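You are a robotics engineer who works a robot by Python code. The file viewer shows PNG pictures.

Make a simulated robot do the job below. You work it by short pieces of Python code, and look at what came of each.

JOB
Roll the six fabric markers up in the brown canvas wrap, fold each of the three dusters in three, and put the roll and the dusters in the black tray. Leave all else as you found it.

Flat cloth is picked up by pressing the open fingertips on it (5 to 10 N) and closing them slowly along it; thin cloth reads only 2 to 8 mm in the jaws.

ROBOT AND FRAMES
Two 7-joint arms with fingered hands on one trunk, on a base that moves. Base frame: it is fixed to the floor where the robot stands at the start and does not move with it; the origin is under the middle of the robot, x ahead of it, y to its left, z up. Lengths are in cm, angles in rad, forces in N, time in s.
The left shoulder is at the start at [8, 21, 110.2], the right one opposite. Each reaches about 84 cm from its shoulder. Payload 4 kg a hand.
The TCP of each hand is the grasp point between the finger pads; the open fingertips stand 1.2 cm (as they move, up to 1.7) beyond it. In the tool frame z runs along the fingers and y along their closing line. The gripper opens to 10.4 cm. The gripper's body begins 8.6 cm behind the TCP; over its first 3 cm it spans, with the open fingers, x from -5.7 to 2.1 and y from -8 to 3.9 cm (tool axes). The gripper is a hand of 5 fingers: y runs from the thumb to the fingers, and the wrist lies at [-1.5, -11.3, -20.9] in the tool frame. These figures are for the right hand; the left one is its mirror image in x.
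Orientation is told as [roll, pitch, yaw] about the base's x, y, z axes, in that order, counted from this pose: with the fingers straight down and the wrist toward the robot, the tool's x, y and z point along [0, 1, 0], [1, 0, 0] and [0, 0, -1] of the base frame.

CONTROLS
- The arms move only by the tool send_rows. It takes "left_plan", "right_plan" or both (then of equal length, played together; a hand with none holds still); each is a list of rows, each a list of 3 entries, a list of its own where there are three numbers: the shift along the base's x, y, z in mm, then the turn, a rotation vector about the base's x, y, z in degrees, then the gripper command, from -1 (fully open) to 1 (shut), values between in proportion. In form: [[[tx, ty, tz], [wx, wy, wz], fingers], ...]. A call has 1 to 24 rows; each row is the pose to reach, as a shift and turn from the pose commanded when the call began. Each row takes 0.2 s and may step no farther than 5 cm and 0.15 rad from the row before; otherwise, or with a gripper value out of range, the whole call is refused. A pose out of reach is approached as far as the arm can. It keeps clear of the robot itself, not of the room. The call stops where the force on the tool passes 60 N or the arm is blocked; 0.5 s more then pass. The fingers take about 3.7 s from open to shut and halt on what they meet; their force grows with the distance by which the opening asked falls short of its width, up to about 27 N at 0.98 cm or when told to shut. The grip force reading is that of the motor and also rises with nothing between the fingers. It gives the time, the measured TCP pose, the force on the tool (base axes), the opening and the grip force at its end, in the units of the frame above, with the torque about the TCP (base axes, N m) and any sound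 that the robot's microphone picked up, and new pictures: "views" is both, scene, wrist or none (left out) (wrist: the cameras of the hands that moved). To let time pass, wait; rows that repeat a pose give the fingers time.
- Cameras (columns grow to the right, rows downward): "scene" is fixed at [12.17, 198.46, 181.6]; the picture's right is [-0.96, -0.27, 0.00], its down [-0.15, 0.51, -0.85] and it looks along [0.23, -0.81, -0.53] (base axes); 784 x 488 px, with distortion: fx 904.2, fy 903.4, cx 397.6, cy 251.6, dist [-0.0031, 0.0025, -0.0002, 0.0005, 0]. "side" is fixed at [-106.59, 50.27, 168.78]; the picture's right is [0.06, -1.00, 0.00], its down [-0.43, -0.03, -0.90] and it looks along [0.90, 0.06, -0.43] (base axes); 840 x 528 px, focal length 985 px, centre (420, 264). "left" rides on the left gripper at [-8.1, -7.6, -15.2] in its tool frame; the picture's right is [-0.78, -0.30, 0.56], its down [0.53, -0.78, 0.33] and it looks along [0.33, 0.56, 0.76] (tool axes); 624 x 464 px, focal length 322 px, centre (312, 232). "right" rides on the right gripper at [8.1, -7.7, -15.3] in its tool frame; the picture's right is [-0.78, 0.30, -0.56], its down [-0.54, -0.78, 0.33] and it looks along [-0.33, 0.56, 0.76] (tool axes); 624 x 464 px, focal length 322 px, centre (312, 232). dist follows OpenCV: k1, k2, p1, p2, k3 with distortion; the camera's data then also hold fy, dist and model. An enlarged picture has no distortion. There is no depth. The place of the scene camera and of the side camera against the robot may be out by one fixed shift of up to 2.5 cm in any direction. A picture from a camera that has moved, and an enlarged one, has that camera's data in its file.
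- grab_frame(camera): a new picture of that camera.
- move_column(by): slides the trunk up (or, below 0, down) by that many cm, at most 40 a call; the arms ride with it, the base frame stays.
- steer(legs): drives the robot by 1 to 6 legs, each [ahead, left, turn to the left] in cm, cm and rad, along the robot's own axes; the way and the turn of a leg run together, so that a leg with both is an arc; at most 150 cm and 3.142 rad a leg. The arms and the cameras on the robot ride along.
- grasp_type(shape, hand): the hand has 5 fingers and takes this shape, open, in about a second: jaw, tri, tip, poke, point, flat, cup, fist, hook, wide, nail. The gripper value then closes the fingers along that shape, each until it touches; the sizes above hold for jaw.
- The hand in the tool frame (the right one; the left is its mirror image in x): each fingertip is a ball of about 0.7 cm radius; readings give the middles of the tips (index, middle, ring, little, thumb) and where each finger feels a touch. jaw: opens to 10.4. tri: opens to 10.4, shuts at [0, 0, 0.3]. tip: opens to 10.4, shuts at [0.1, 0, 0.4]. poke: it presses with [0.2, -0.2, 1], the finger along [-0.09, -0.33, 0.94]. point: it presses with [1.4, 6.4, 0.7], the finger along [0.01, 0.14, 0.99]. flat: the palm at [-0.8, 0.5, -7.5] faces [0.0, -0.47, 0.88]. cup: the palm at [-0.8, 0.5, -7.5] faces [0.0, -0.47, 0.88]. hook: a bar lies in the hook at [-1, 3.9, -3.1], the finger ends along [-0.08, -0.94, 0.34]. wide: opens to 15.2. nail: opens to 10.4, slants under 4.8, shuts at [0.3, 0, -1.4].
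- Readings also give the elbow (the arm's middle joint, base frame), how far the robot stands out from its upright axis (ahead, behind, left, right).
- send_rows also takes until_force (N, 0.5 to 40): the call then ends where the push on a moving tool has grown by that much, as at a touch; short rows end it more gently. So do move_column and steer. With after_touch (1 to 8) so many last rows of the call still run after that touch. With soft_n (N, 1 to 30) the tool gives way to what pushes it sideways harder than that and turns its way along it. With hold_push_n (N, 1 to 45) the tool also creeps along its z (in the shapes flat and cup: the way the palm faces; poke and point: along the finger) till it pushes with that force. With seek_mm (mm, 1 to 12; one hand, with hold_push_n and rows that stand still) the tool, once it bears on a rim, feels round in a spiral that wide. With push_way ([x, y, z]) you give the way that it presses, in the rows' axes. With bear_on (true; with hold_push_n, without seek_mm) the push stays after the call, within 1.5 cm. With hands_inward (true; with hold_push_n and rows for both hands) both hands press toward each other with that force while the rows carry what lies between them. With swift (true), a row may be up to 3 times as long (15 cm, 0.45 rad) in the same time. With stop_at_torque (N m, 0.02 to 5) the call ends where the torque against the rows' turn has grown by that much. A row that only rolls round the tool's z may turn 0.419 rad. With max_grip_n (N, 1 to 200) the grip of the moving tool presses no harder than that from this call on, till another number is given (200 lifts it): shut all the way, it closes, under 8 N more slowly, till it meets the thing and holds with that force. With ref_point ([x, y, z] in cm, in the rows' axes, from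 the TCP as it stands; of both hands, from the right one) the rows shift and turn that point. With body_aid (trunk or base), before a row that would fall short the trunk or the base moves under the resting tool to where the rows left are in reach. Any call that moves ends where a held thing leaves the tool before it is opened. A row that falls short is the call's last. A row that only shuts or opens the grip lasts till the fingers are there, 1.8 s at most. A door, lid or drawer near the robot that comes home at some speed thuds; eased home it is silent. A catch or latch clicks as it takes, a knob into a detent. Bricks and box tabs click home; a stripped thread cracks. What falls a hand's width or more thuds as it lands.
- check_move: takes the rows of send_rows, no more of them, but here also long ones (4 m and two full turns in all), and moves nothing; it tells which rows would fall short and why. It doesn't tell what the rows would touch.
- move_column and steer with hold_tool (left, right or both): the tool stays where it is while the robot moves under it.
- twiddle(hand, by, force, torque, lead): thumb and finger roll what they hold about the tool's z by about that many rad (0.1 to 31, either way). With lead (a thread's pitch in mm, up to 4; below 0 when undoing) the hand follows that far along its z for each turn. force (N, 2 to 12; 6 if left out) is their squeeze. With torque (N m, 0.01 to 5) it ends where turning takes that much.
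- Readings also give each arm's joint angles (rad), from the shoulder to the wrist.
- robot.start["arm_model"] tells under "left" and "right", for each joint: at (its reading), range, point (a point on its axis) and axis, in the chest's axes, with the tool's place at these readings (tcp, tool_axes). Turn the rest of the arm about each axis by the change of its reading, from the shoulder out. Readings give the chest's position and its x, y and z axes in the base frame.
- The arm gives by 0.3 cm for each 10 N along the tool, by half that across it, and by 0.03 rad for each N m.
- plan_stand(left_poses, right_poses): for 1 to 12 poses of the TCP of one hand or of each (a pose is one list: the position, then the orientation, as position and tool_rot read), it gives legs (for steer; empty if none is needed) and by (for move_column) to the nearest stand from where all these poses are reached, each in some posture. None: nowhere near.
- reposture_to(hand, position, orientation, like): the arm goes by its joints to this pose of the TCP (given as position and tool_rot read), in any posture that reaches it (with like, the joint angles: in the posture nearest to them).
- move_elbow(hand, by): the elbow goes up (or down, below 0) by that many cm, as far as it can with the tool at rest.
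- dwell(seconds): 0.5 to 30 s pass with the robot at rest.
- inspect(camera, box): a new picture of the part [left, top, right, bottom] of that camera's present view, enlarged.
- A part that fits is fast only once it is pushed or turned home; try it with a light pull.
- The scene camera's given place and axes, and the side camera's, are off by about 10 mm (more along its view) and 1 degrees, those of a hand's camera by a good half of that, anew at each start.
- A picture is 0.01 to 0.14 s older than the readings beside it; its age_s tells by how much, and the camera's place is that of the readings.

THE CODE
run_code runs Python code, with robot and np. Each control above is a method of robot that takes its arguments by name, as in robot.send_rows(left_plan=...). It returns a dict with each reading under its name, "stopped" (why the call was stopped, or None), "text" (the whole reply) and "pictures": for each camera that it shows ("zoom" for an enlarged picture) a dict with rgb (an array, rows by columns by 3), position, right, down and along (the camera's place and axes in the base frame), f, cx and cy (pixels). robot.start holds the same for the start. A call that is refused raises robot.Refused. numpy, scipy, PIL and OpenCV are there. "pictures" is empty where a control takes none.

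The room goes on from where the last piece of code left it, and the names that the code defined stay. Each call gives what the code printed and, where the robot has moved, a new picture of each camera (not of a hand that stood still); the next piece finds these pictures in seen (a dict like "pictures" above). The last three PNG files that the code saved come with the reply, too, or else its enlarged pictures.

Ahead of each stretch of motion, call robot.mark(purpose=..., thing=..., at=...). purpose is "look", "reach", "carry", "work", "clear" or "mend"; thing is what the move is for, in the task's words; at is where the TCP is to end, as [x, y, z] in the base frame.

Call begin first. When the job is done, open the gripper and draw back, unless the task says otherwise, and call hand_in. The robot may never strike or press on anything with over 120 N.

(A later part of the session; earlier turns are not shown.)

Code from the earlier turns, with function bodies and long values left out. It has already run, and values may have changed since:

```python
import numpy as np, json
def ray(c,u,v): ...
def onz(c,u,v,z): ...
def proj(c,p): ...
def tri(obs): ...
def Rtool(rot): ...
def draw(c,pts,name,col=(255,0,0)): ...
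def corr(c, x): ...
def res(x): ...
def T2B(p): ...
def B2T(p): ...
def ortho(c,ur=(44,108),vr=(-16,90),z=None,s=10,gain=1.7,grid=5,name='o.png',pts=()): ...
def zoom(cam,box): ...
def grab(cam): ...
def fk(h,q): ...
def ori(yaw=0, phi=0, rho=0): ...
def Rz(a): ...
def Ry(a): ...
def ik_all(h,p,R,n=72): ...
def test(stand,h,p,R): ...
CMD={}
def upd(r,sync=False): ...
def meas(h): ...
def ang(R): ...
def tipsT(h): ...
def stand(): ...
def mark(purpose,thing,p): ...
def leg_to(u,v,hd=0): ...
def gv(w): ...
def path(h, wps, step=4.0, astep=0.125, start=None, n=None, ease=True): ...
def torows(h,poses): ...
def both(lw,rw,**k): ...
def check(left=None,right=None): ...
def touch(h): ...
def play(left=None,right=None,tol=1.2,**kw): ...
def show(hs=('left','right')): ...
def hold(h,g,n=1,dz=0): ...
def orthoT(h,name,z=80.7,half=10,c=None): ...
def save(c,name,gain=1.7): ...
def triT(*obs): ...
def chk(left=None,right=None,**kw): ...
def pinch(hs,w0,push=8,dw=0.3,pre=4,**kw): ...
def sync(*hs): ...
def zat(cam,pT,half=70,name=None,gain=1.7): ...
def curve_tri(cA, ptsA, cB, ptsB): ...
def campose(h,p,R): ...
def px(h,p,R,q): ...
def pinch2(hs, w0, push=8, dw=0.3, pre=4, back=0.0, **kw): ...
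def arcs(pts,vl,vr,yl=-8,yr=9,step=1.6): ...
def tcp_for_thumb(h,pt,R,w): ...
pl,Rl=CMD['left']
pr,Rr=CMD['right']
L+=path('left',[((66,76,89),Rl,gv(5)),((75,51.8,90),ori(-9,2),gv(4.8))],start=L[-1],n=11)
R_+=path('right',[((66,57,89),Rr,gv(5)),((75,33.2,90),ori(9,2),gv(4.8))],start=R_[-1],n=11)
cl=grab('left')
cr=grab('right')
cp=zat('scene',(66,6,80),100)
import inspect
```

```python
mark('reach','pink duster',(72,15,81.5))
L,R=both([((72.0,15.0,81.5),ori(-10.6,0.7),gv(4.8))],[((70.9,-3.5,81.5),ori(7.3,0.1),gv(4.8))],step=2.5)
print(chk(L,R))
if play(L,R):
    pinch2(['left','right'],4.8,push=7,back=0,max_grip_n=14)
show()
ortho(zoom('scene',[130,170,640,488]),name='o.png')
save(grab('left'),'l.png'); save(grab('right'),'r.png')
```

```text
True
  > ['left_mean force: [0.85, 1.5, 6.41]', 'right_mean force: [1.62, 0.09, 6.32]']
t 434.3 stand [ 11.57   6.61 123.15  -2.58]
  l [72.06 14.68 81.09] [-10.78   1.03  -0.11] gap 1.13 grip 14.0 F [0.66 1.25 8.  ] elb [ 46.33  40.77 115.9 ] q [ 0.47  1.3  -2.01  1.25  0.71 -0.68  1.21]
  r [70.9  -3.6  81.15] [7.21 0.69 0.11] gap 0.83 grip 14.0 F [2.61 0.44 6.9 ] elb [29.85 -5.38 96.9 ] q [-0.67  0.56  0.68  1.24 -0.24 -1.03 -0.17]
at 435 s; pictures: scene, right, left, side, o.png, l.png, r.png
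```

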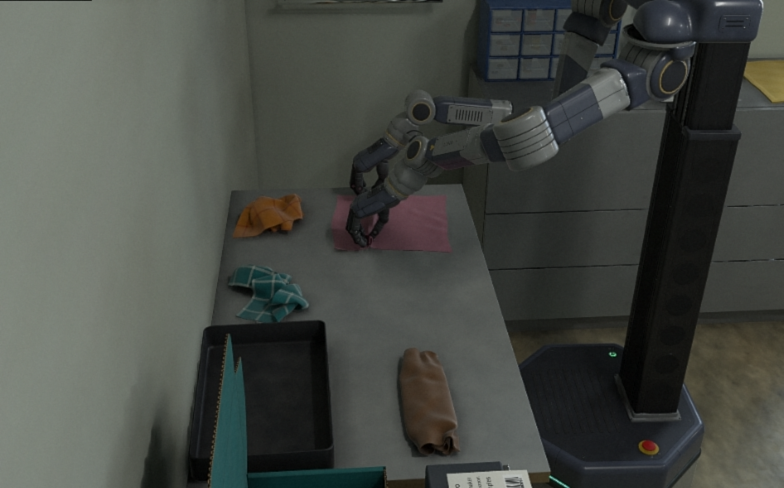

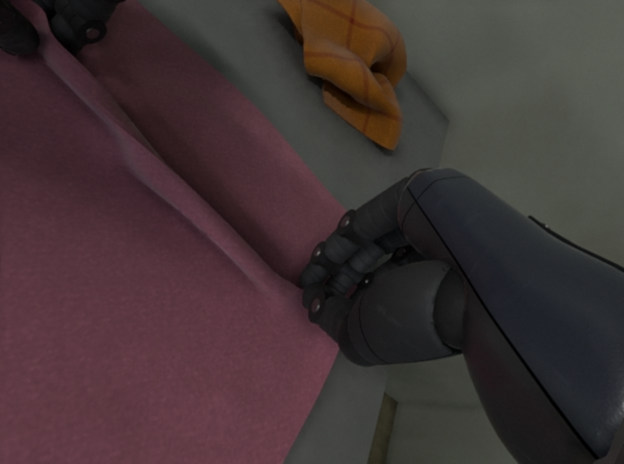

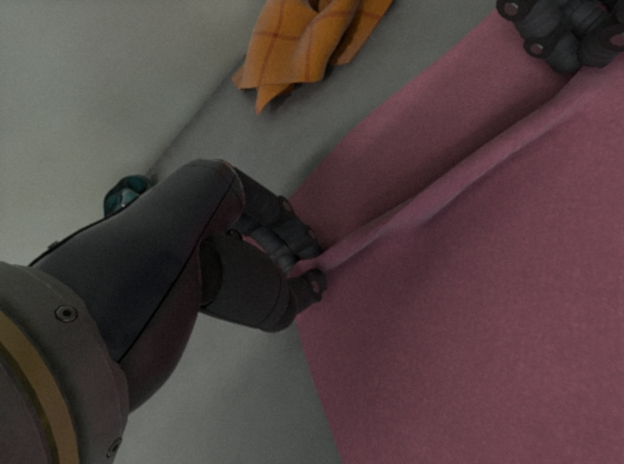

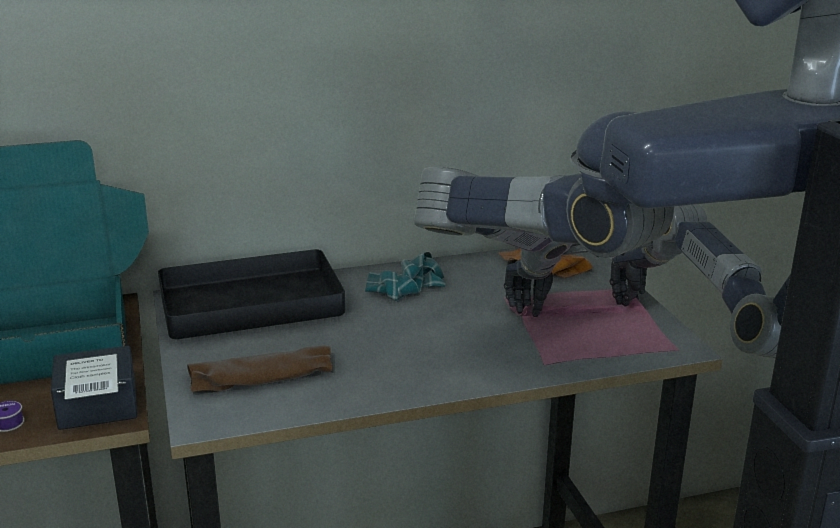

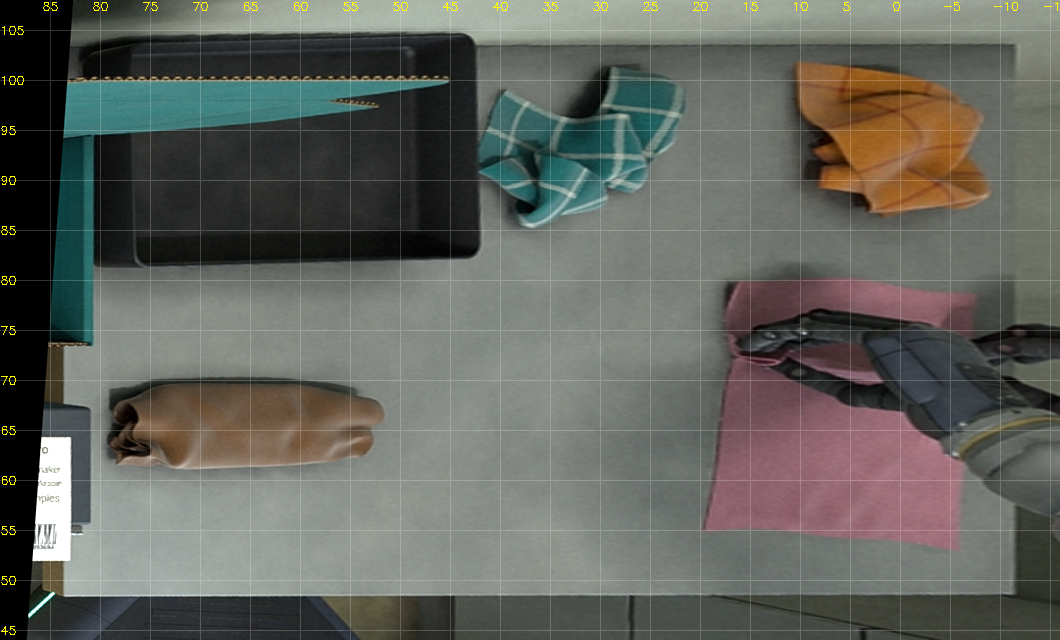

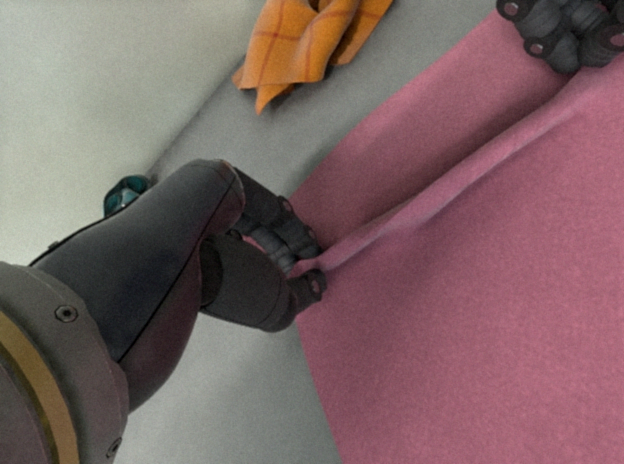

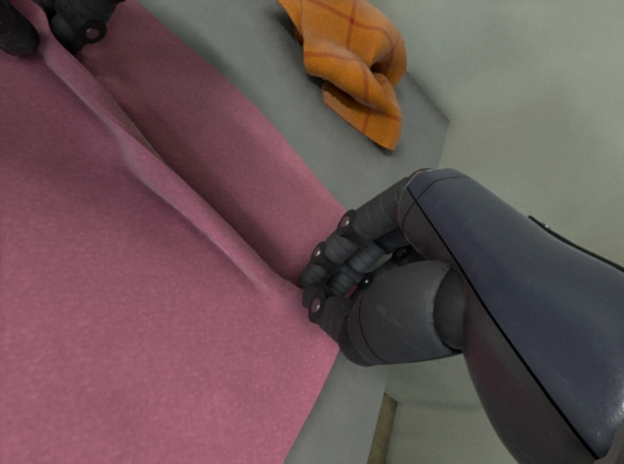

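```python
sync()
mark('work','pink duster',(56,16,82.8))
def fold_rows(pts,vl,vr,dul=0,dur=-1.25,yl=-10.6,yr=7.3,step=1.8):
    # pts: (u,z,phi,dv)
    return both([((u+dul,vl+dv,z),ori(yl,ph),None) for u,z,ph,dv in pts],[((u+dur,vr+dv,z),ori(yr,ph),None) for u,z,ph,dv in pts],step=step)
pts=[(71.3,82.6,2,0.05),(69.3,85.0,8,0.2),(65.5,87.0,16,0.5),(61,86.3,25,0.85)]
L,R=fold_rows(pts,14.7,-3.65)
full=fold_rows(pts+[(57.5,84.2,33,1.1),(56,82.8,38,1.2)],14.7,-3.65)
print(chk(*full))
play(L,R)
show()
ortho(zoom('scene',[130,170,640,488]),name='o.png')
zat('scene',(62,8,82),20,'z.png',1.8)
save(grab('right'),'r.png')
```

```text
True
t 436.9 stand [ 11.58   6.61 123.14  -2.58]
  l [60.95 15.64 85.88] [-10.2   24.81   0.11] gap 0.71 grip 13.8 F [ 0.32 -0.01  0.6 ] elb [ 36.56  48.45 109.4 ] q [ 0.91  1.06 -2.21  1.88 -0.36 -1.04  1.71]
  r [59.68 -2.94 85.95] [ 7.61 24.58  0.  ] gap 0.53 grip 13.8 F [ 1.38  0.88 -0.2 ] elb [ 14.37 -19.66  93.8 ] q [-1.02 -0.16  0.56  1.86 -0.34 -0.71  0.48]
at 437 s; pictures: scene, right, left, side, o.png, z.png, r.png
```

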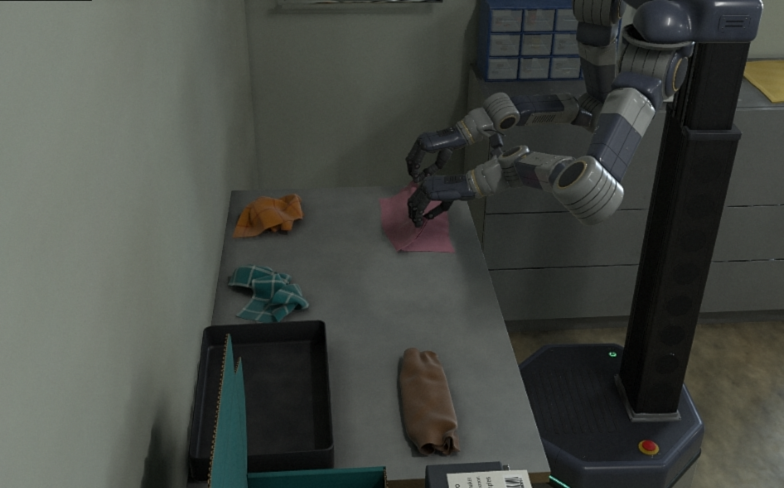

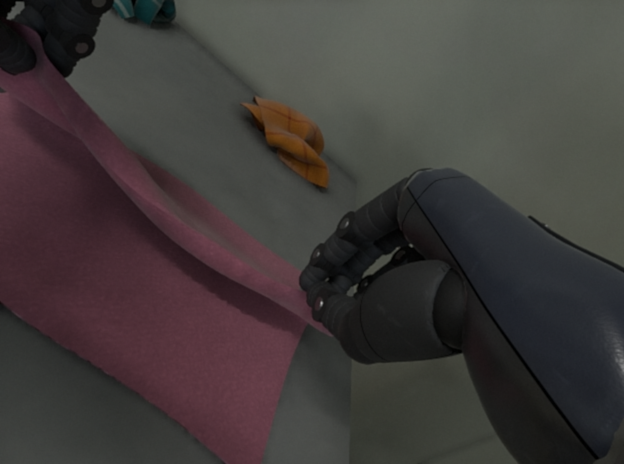

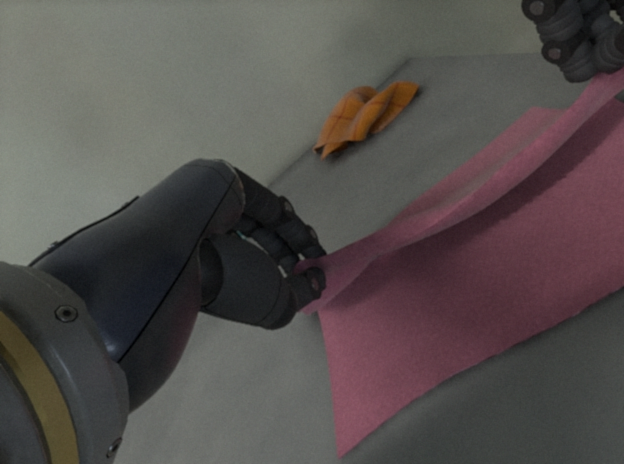

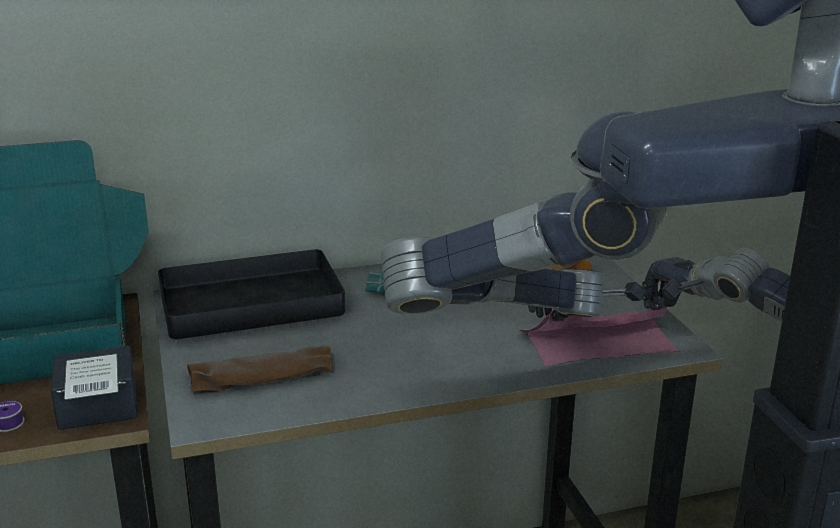

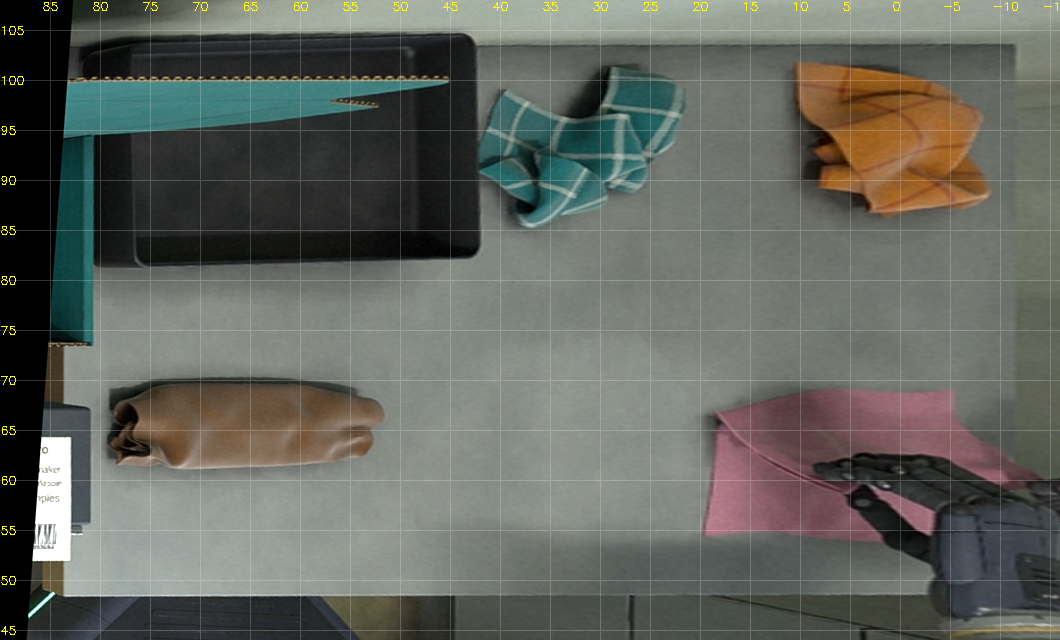

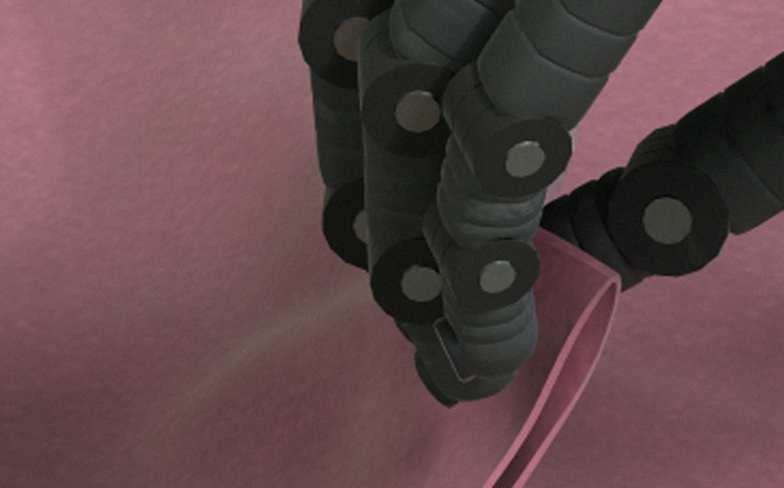

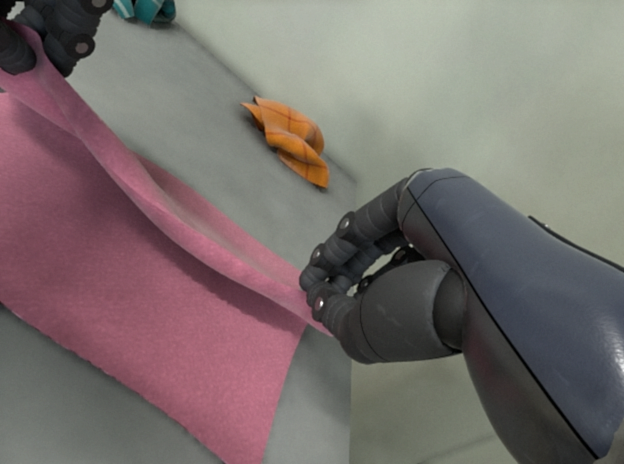

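```python
pts=[(58,84.4,34,1.1),(56.1,82.9,40,1.2)]
L,R=fold_rows(pts,14.85,-3.85,step=1.6)
def release_rows(h,start,w=3.0,d=3.6,up=1.3):
    p,Rr,g=start
    rows=[(p,Rr,gv(1.5)),(p,Rr,gv(w))]
    y=Rr[:,1].copy();y[2]=0;y/=np.linalg.norm(y)
    rows+=path(h,[(p-y*d*0.55+[0,0,up*0.45],Rr,gv(w)),(p-y*d+[0,0,up*1.5],Rr,gv(w)),(p-y*(d+0.6)+[0,0,up+4.5],Rr,gv(w+1))],step=1.5,start=(p,Rr,gv(w)))
    return rows
L2=release_rows('left',L[-1]);R2=release_rows('right',R[-1])
print(len(L2),len(R2),chk(L+L2,R+R2))
```

```text
check 14 left hand would fall short: row 8, 9, 10, 11, 12, 13, 14 (row 8: joint 3 at its end (1 is at the shoulder); short by 0.6 cm and 0.0 rad; another posture of the arm reaches the last pose; with body_aid the robot looks for a place from which the rows are in reach)
9 9 False
at 437 s; pictures: scene, side
```

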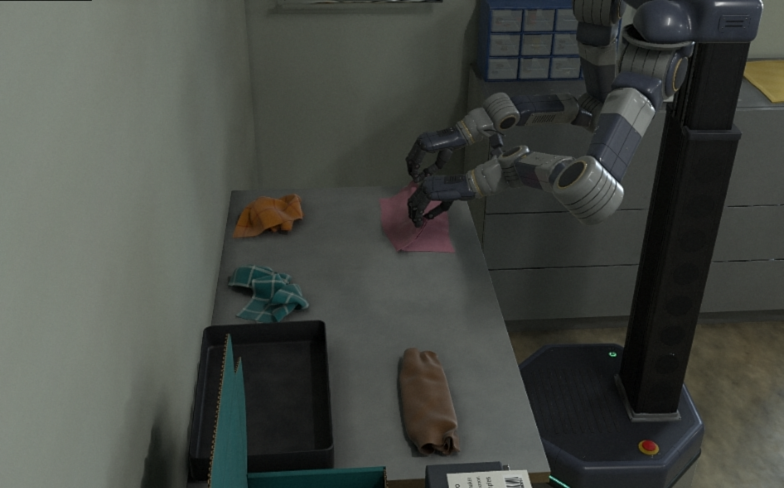

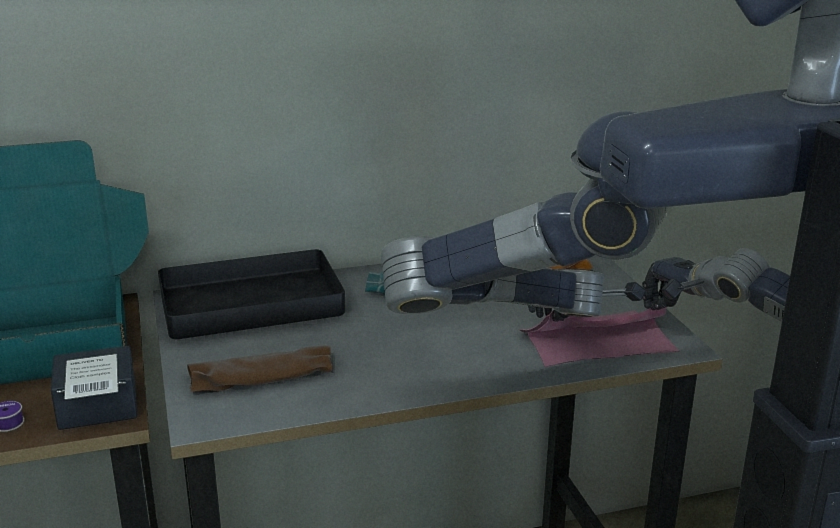

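```python
def release_rows(h,start,w=3.0,d=3.6,up=1.3,dphi=0):
    p,Rr,g=start
    a=ang(Rr)
    rows=[(p,Rr,gv(1.5)),(p,Rr,gv(w))]
    y=Rr[:,1].copy();y[2]=0;y/=np.linalg.norm(y)
    rows+=path(h,[(p-y*d*0.55+[0,0,up*0.45],ori(a[0],a[1]+dphi*0.25),gv(w)),(p-y*d+[0,0,up*1.5],ori(a[0],a[1]+dphi*0.6),gv(w)),(p-y*(d+0.3)+[0,0,up+4.5],ori(a[0],a[1]+dphi),gv(w+1))],step=1.5,start=(p,Rr,gv(w)))
    return rows
for ph,dphi in [(38,-14),(35,-12),(32,-10),(30,-10)]:
    pts=[(58,84.4,ph-5,1.1),(56.1,82.8,ph,1.2)]
    L,R=fold_rows(pts,14.85,-3.85,step=1.6)
    L2=release_rows('left',L[-1],dphi=dphi);R2=release_rows('right',R[-1],dphi=dphi)
    print(ph,len(L2),len(R2),chk(L+L2,R+R2))
```

```text
check 14 left hand would fall short: row 9, 10 (row 9: joint 3 at its end (1 is at the shoulder); short by 0.9 cm and 0.035 rad; another posture of the arm reaches the last pose; with body_aid the robot looks for a place from which the rows are in reach)
38 9 9 False
35 9 9 True
32 9 9 True
30 9 9 True
at 437 s; pictures: scene, side
```

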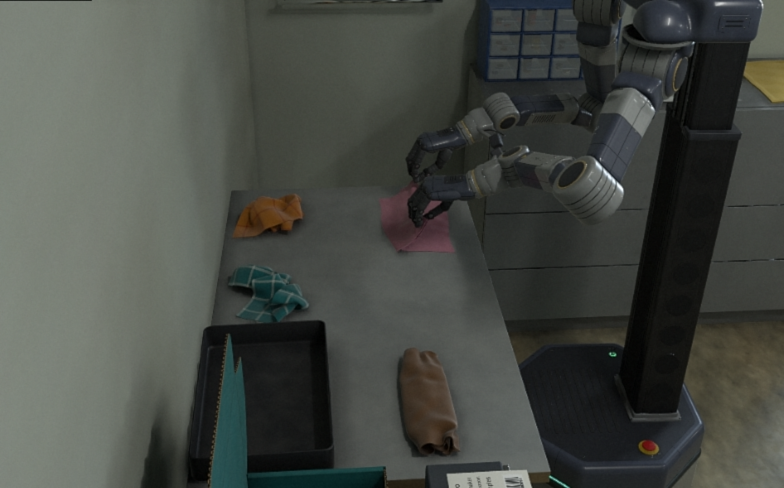

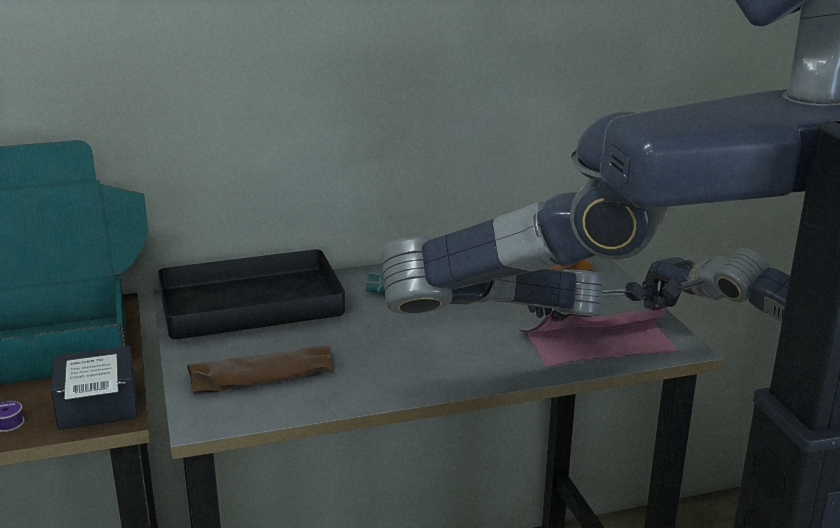

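```python
pts=[(58,84.4,30,1.1),(56.1,82.8,35,1.2)]
L,R=fold_rows(pts,14.85,-3.85,step=1.6)
play(L,R)
show()
ortho(zoom('scene',[130,170,640,488]),name='o.png')
save(grab('left'),'l.png');save(grab('right'),'r.png')
```

```text
t 439.1 stand [ 11.58   6.61 123.1   -2.58]
  l [56.01 16.16 82.42] [-10.38  34.72   0.29] gap 0.71 grip 14.2 F [ 1.05  0.26 -0.4 ] elb [ 32.04  48.6  105.6 ] q [ 1.07  0.89 -2.52  1.81 -0.88 -1.14  1.96]
  r [54.76 -2.77 82.42] [ 7.21 34.38  0.  ] gap 0.53 grip 13.7 F [-0.85  0.31  0.2 ] elb [  9.63 -24.54  96.2 ] q [-0.88 -0.39  0.22  1.79 -1.1  -0.51  1.31]
at 439 s; pictures: scene, right, left, side, o.png, l.png, r.png
```

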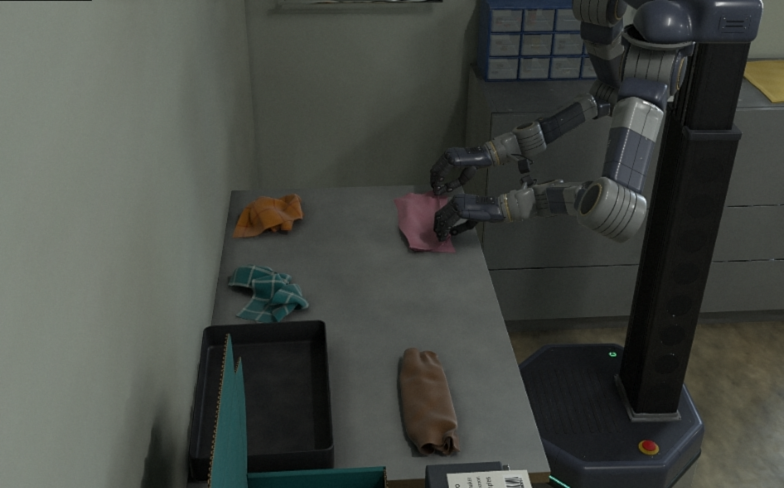

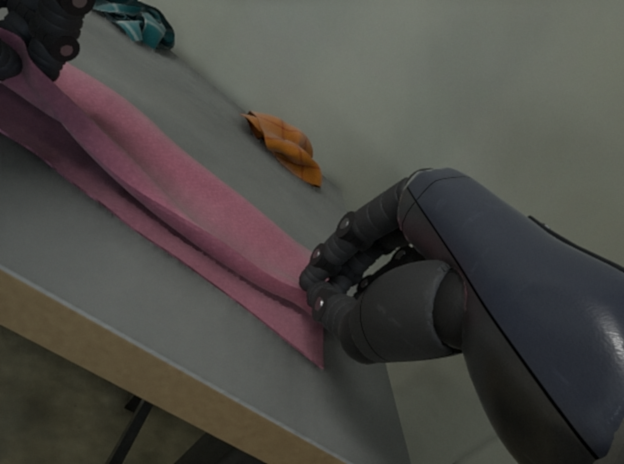

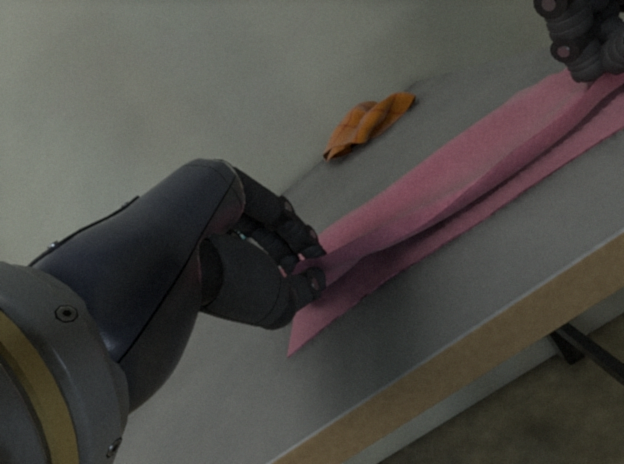

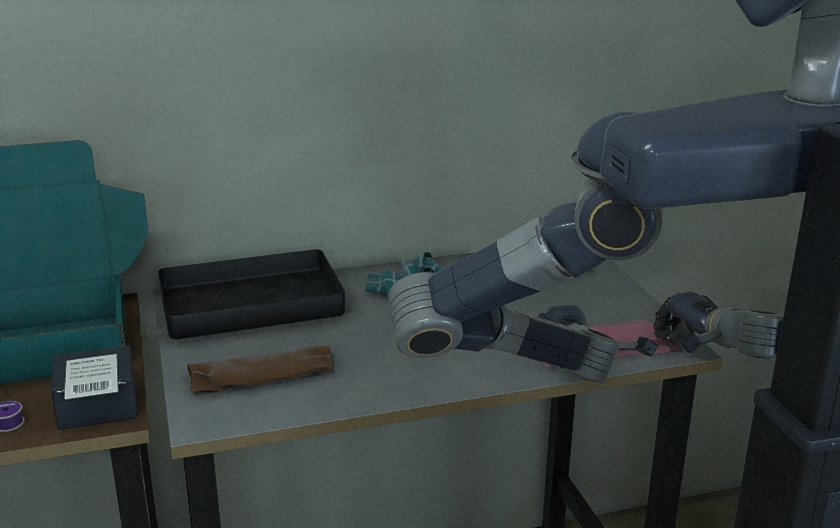

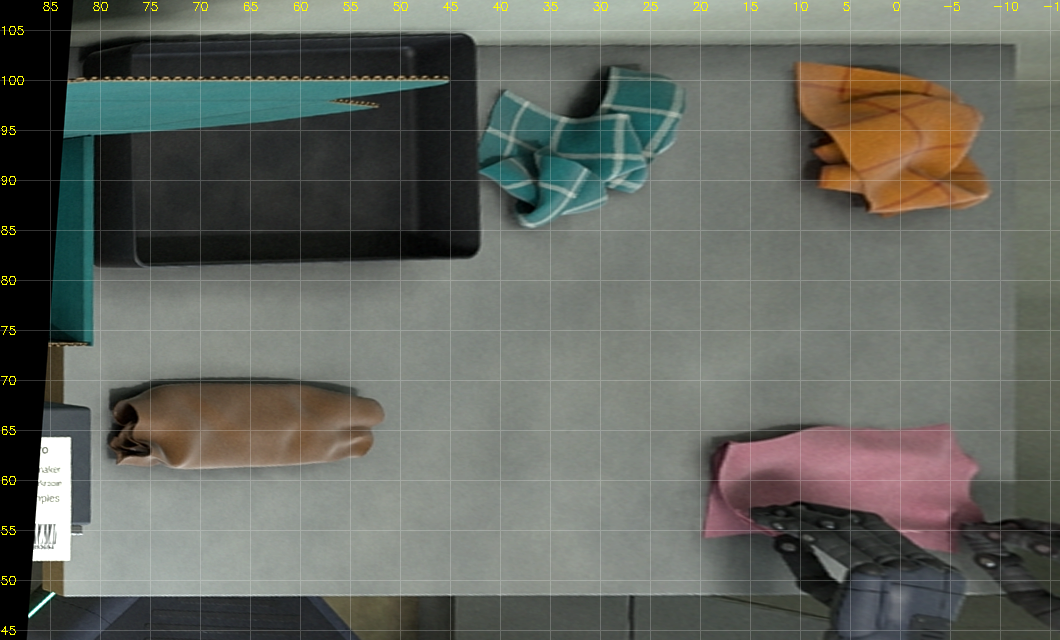

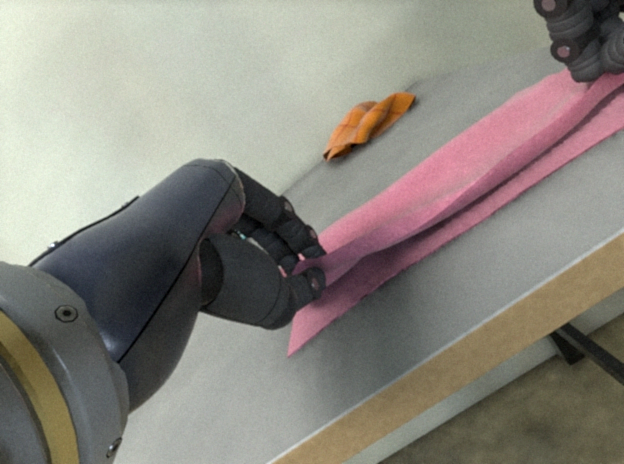

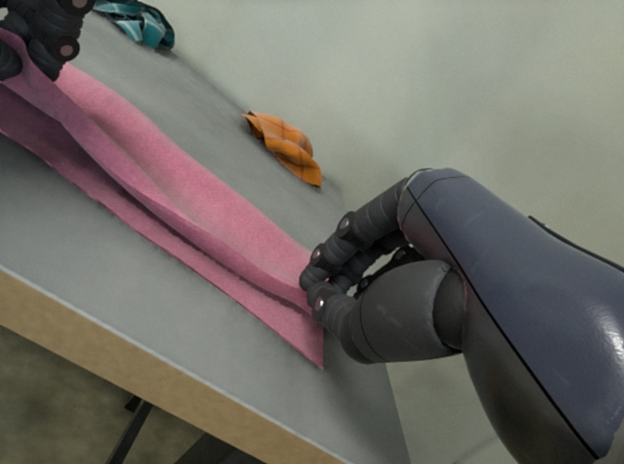

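```python
sync()
L,R=both([((55.4,16.2,82.65),ori(-10.5,33.5),None)],[((54.0,-2.7,82.65),ori(7.3,34.5),None)],step=1.0)
L2=release_rows('left',L[-1],dphi=-14,d=3.3);R2=release_rows('right',R[-1],dphi=-14,d=3.3)
ok=chk(L+L2,R+R2);print(ok)
if ok:
    play(L,R)
    mark('clear','pink duster',L2[-1][0])
    play(L2,R2)
show()
ortho(zoom('scene',[130,170,640,488]),name='o.png')
save(grab('left'),'l.png');save(grab('right'),'r.png')
```

```text
True
t 443.6 stand [ 11.58   6.61 123.07  -2.58]
  l [51.91 16.83 88.47] [-10.61  19.48  -0.17] gap 3.93 grip 0.1 F [ 1.22  0.73 -1.5 ] elb [ 33.15  51.07 110.2 ] q [ 1.08  1.08 -2.37  2.19 -0.34 -1.2   1.63]
  r [50.48 -3.13 88.43] [ 7.5  20.68  0.11] gap 3.91 grip 0.0 F [-0.03  1.39  0.4 ] elb [ 10.39 -25.66  96.3 ] q [-0.99 -0.41  0.31  2.16 -0.47 -0.93  0.71]
at 444 s; pictures: scene, right, left, side, o.png, l.png, r.png
```

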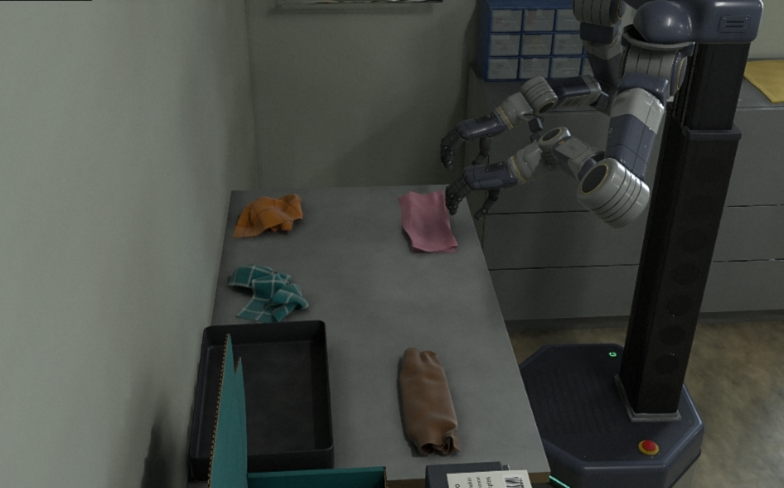

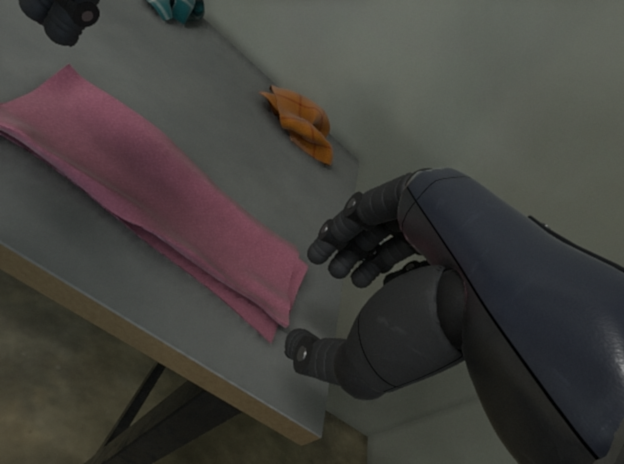

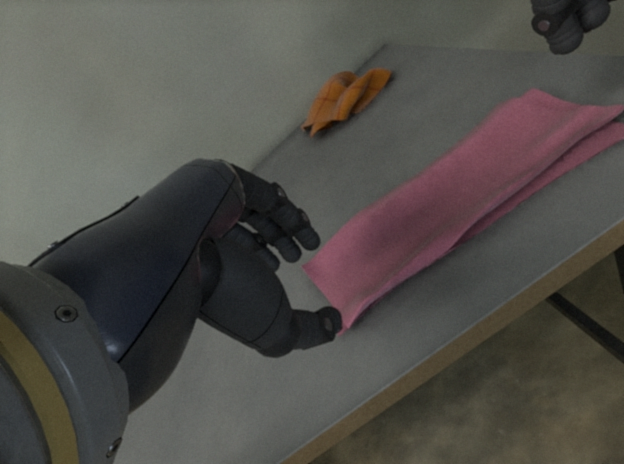

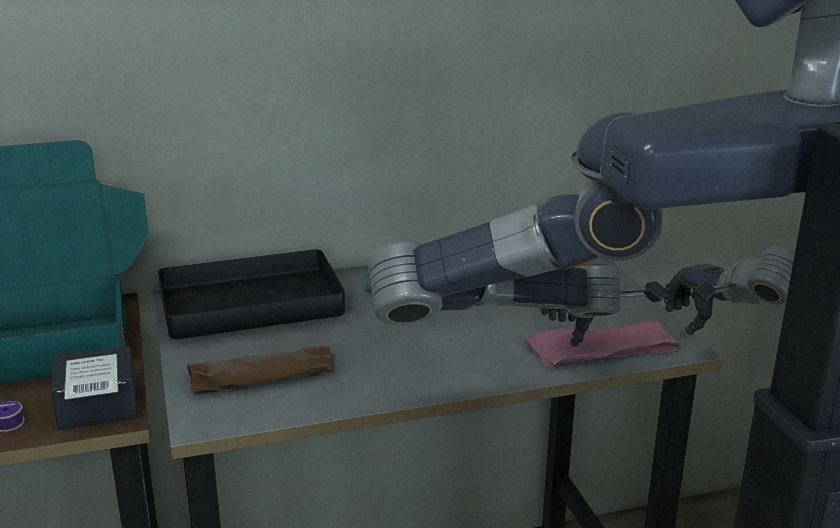

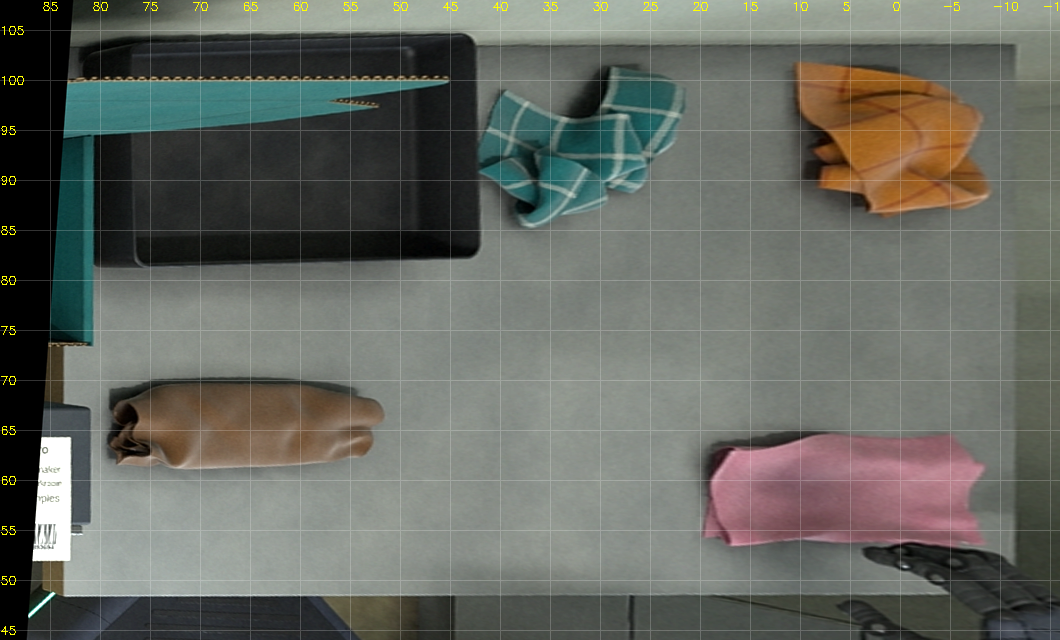

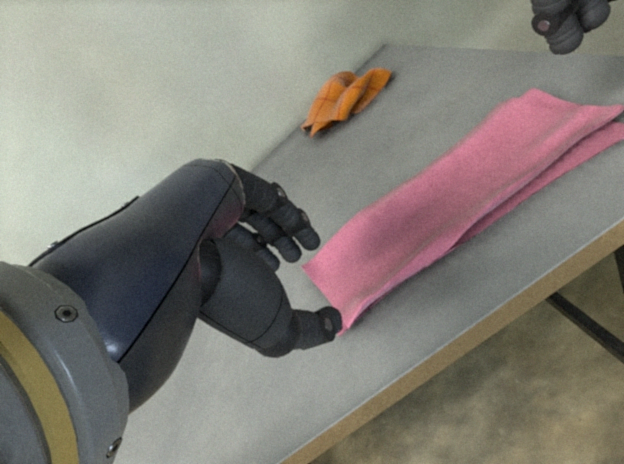

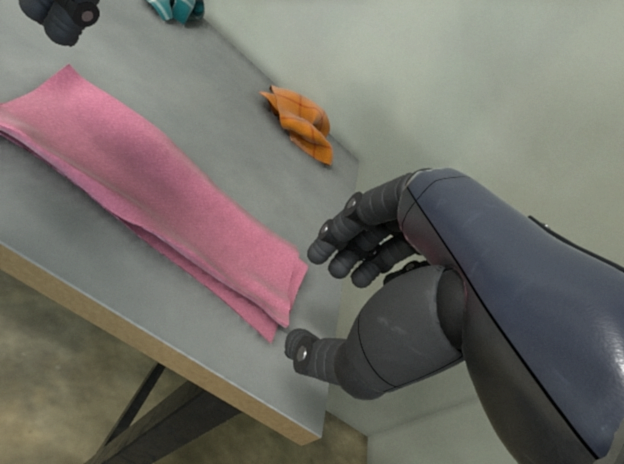

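```python
cs=zat('scene',(93,34,81.5),62,'ts.png',2.2)
cd=zat('side',(93,34,81.5),62,'td.png',2.2)
zat('scene',(58,6,81),60,'p.png',1.8)
```

```text
at 444 s; pictures: ts.png, td.png, p.png
```

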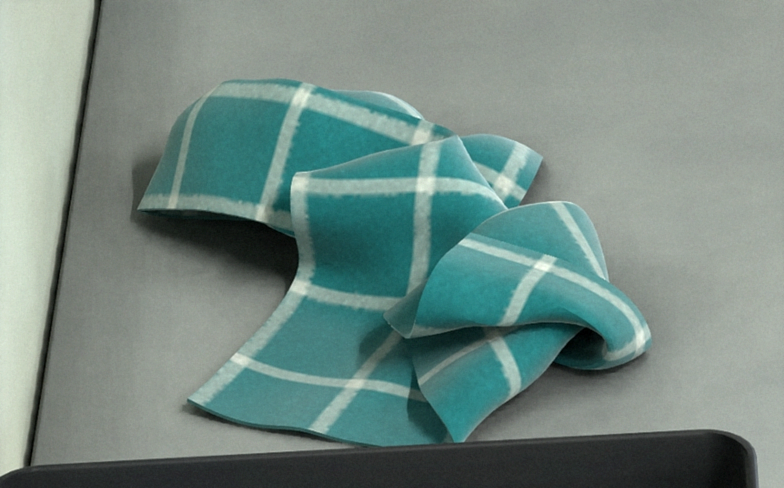

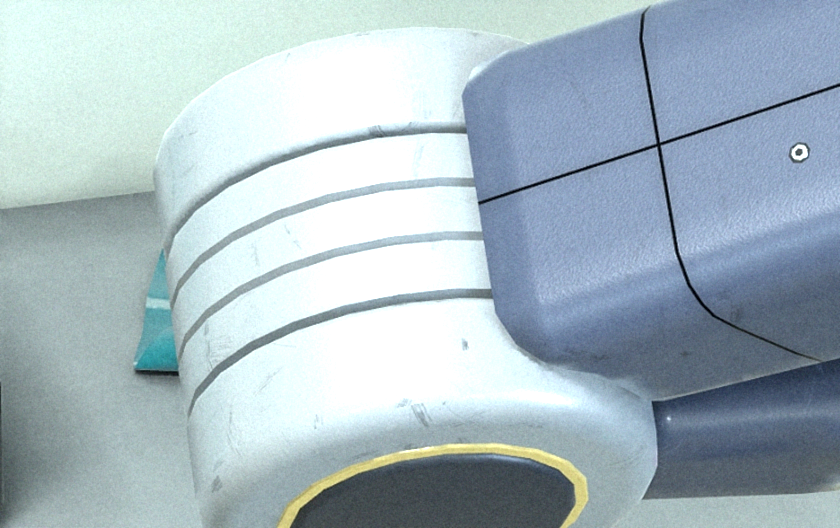

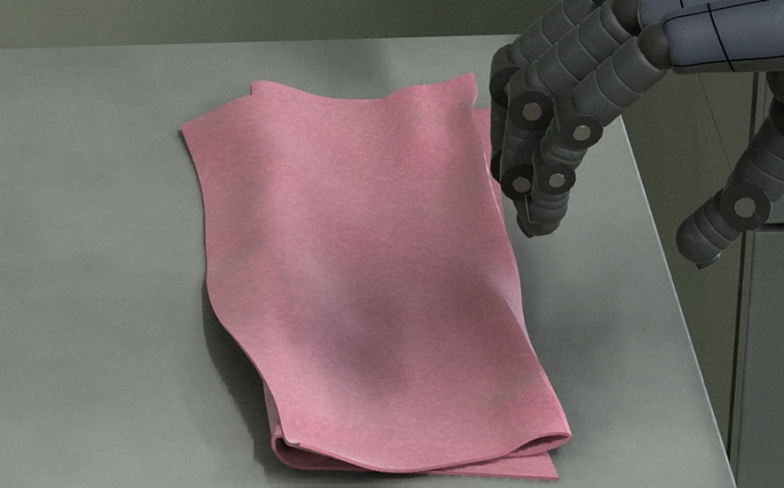

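```python
os_=zat('scene',(94,4,81.5),52,'os.png',2.2)
od=zat('side',(94,4,81.5),62,'od.png',2.0)
or_=zat('right',(94,4,81.5),55,'or.png',1.8)
ol=zat('left',(94,4,81.5),60,None)
save(ol,'ol.png',1.8)
```

```text
at 444 s; pictures: od.png, or.png, ol.png
```

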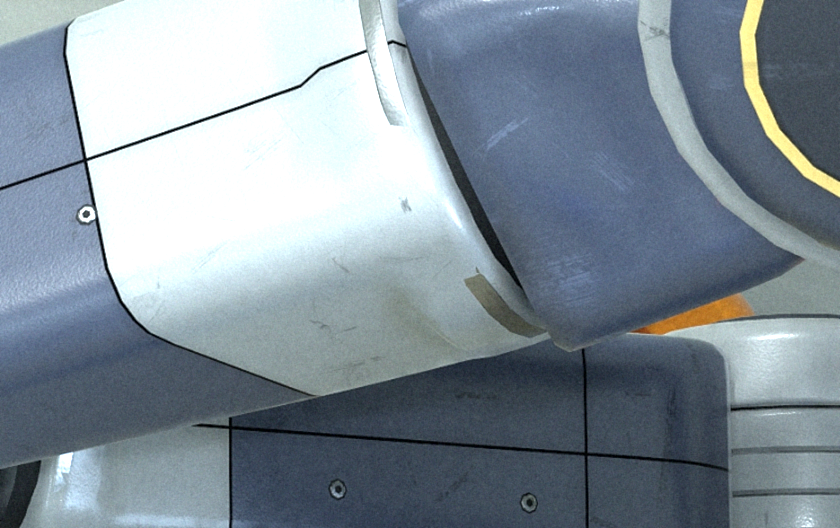

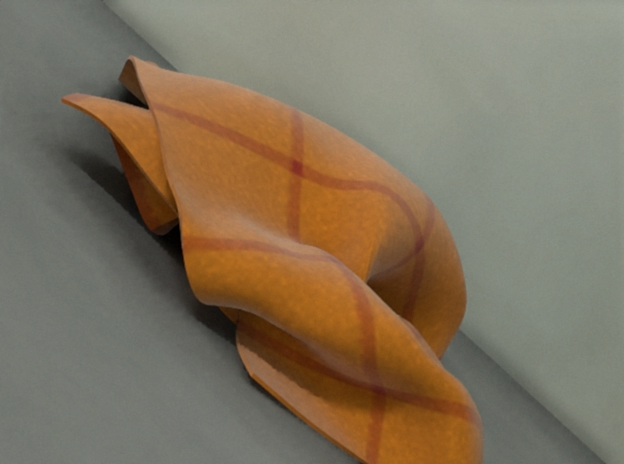

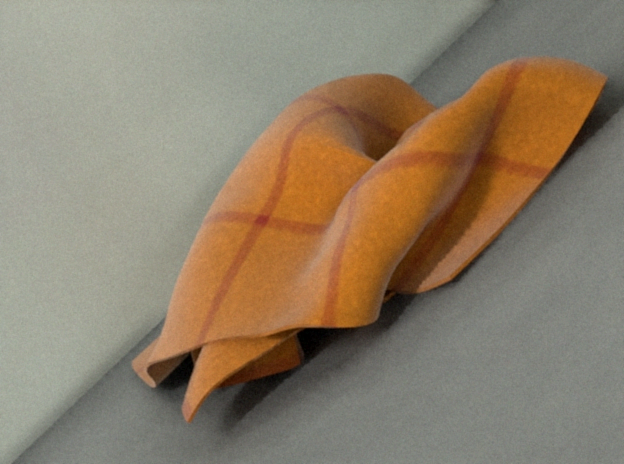

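View /tmp/os.png

```text
The path /tmp/os.png does not exist. Please provide a valid path.
```

```python
import os;print(os.getcwd())
save(os_,'os.png',2.2)
ortho(os_,(82,106),(-12,16),80.0,30,2.0,name='oo.png') if False else None
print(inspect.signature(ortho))
tl=zat('left',(93,34,81.5),70,'tl.png',1.8)
tr=zat('right',(93,34,81.5),70,'tr.png',1.8)
```

```text
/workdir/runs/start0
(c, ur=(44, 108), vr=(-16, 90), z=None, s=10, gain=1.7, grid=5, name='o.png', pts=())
at 444 s; pictures: os.png, tl.png, tr.png
```

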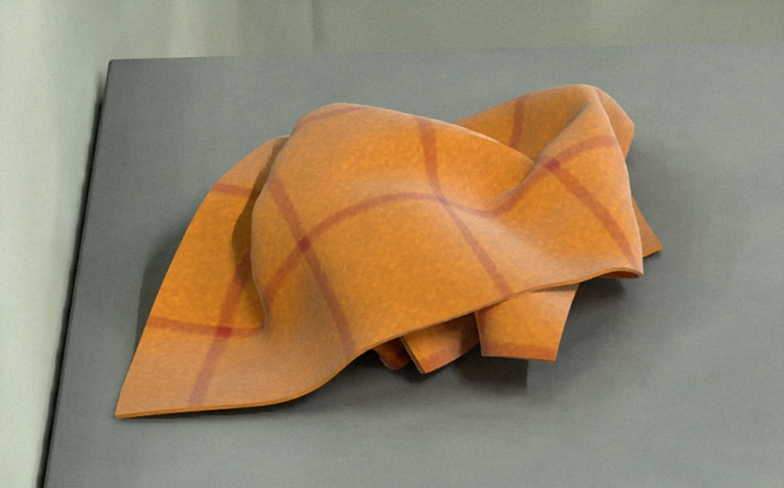

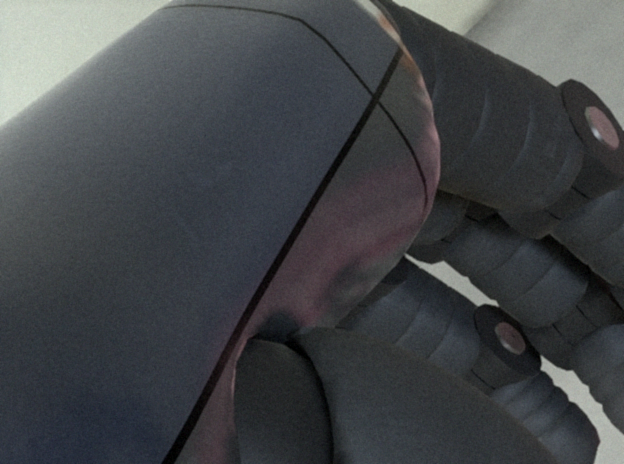

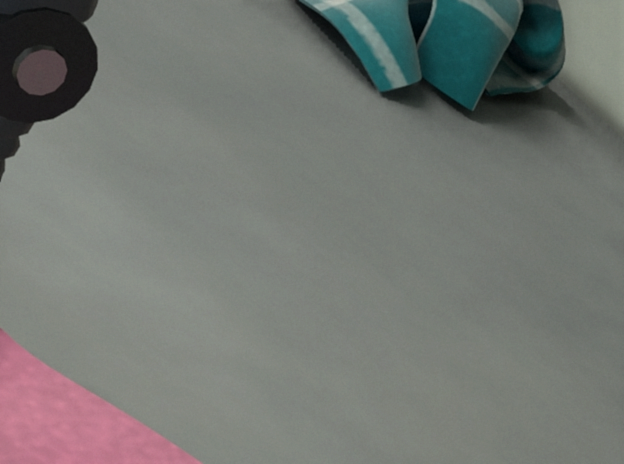

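```python
for st in [(24,35,123,0),(28,35,123,0),(32,35,123,0),(28,35,118,0)]:
    print(st)
    for h,p,Rr in [('left',(90,42,81.3),ori(-25,0)),('right',(89,28,81.3),ori(25,0)),('left',(80,46,113),ori(-15,25)),('right',(80,24,113),ori(15,25)),('left',(72,46,103),ori(-15,15)),('left',(62,46,90),ori(-15,15)),('left',(54,46,83),ori(-15,15))]:
        print('  ',h[0],p,test(st,h,p,Rr))
for nm,(x,y) in dict(A=(190,402),B=(140,208),C=(540,155),D=(460,440),E=(385,315),F=(650,345),a1=(238,358),a2=(300,288)).items():
    print(nm,[B2T(onz(cs,x,y,z)).round(1) for z in (80.2,82)])
```

```text
(24, 35, 123, 0)
   l (90, 42, 81.3) D53 m1.09 sw-70 ez108
   r (89, 28, 81.3) D52 m1.15 sw-60 ez106
   l (80, 46, 113) D31 m0.80 sw69 ez116
   r (80, 24, 113) D31 m0.80 sw-70 ez116
   l (72, 46, 103) D25 m0.72 sw69 ez112
   l (62, 46, 90) D22 m0.30 sw59 ez105
   l (54, 46, 83) D24 NO
(28, 35, 123, 0)
   l (90, 42, 81.3) D50 m1.20 sw59 ez105
   r (89, 28, 81.3) D49 m1.18 sw-60 ez105
   l (80, 46, 113) D27 m0.76 sw69 ez116
   r (80, 24, 113) D27 m0.74 sw-70 ez116
   l (72, 46, 103) D21 m0.58 sw59 ez108
   l (62, 46, 90) D20 m0.11 sw69 ez109
   l (54, 46, 83) D23 NO
(32, 35, 123, 0)
   l (90, 42, 81.3) D46 m1.12 sw59 ez104
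   r (89, 28, 81.3) D45 m1.09 sw-60 ez104
   l (80, 46, 113) D23 m0.63 sw69 ez116
   r (80, 24, 113) D23 m0.63 sw-80 ez120
   l (72, 46, 103) D17 m0.44 sw49 ez103
   l (62, 46, 90) D18 NO
   l (54, 46, 83) D23 NO
(28, 35, 118, 0)
   l (90, 42, 81.3) D48 m1.08 sw59 ez102
   r (89, 28, 81.3) D47 m1.07 sw-70 ez104
   l (80, 46, 113) D28 m0.67 sw69 ez114
   r (80, 24, 113) D28 m0.65 sw-70 ez114
   l (72, 46, 103) D21 m0.58 sw80 ez114
   l (62, 46, 90) D16 m0.30 sw69 ez105
   l (54, 46, 83) D18 NO
A [array([98.9, 39.9, 80.2]), array([98.6, 42.4, 82. ])]
B [array([101.2,  29.3,  80.2]), array([100.9,  32. ,  82. ])]
C [array([88.7, 27.1, 80.2]), array([88.6, 29.8, 82. ])]
D [array([90.8, 42.3, 80.2]), array([90.6, 44.8, 82. ])]
E [array([93.3, 35.7, 80.2]), array([93.1, 38.3, 82. ])]
F [array([85.2, 37.8, 80.2]), array([85.1, 40.4, 82. ])]
a1 [array([97.6, 37.7, 80.2]), array([97.3, 40.2, 82. ])]
a2 [array([96. , 34.1, 80.2]), array([95.7, 36.7, 82. ])]
at 444 s; pictures: none, as the robot has not moved
```

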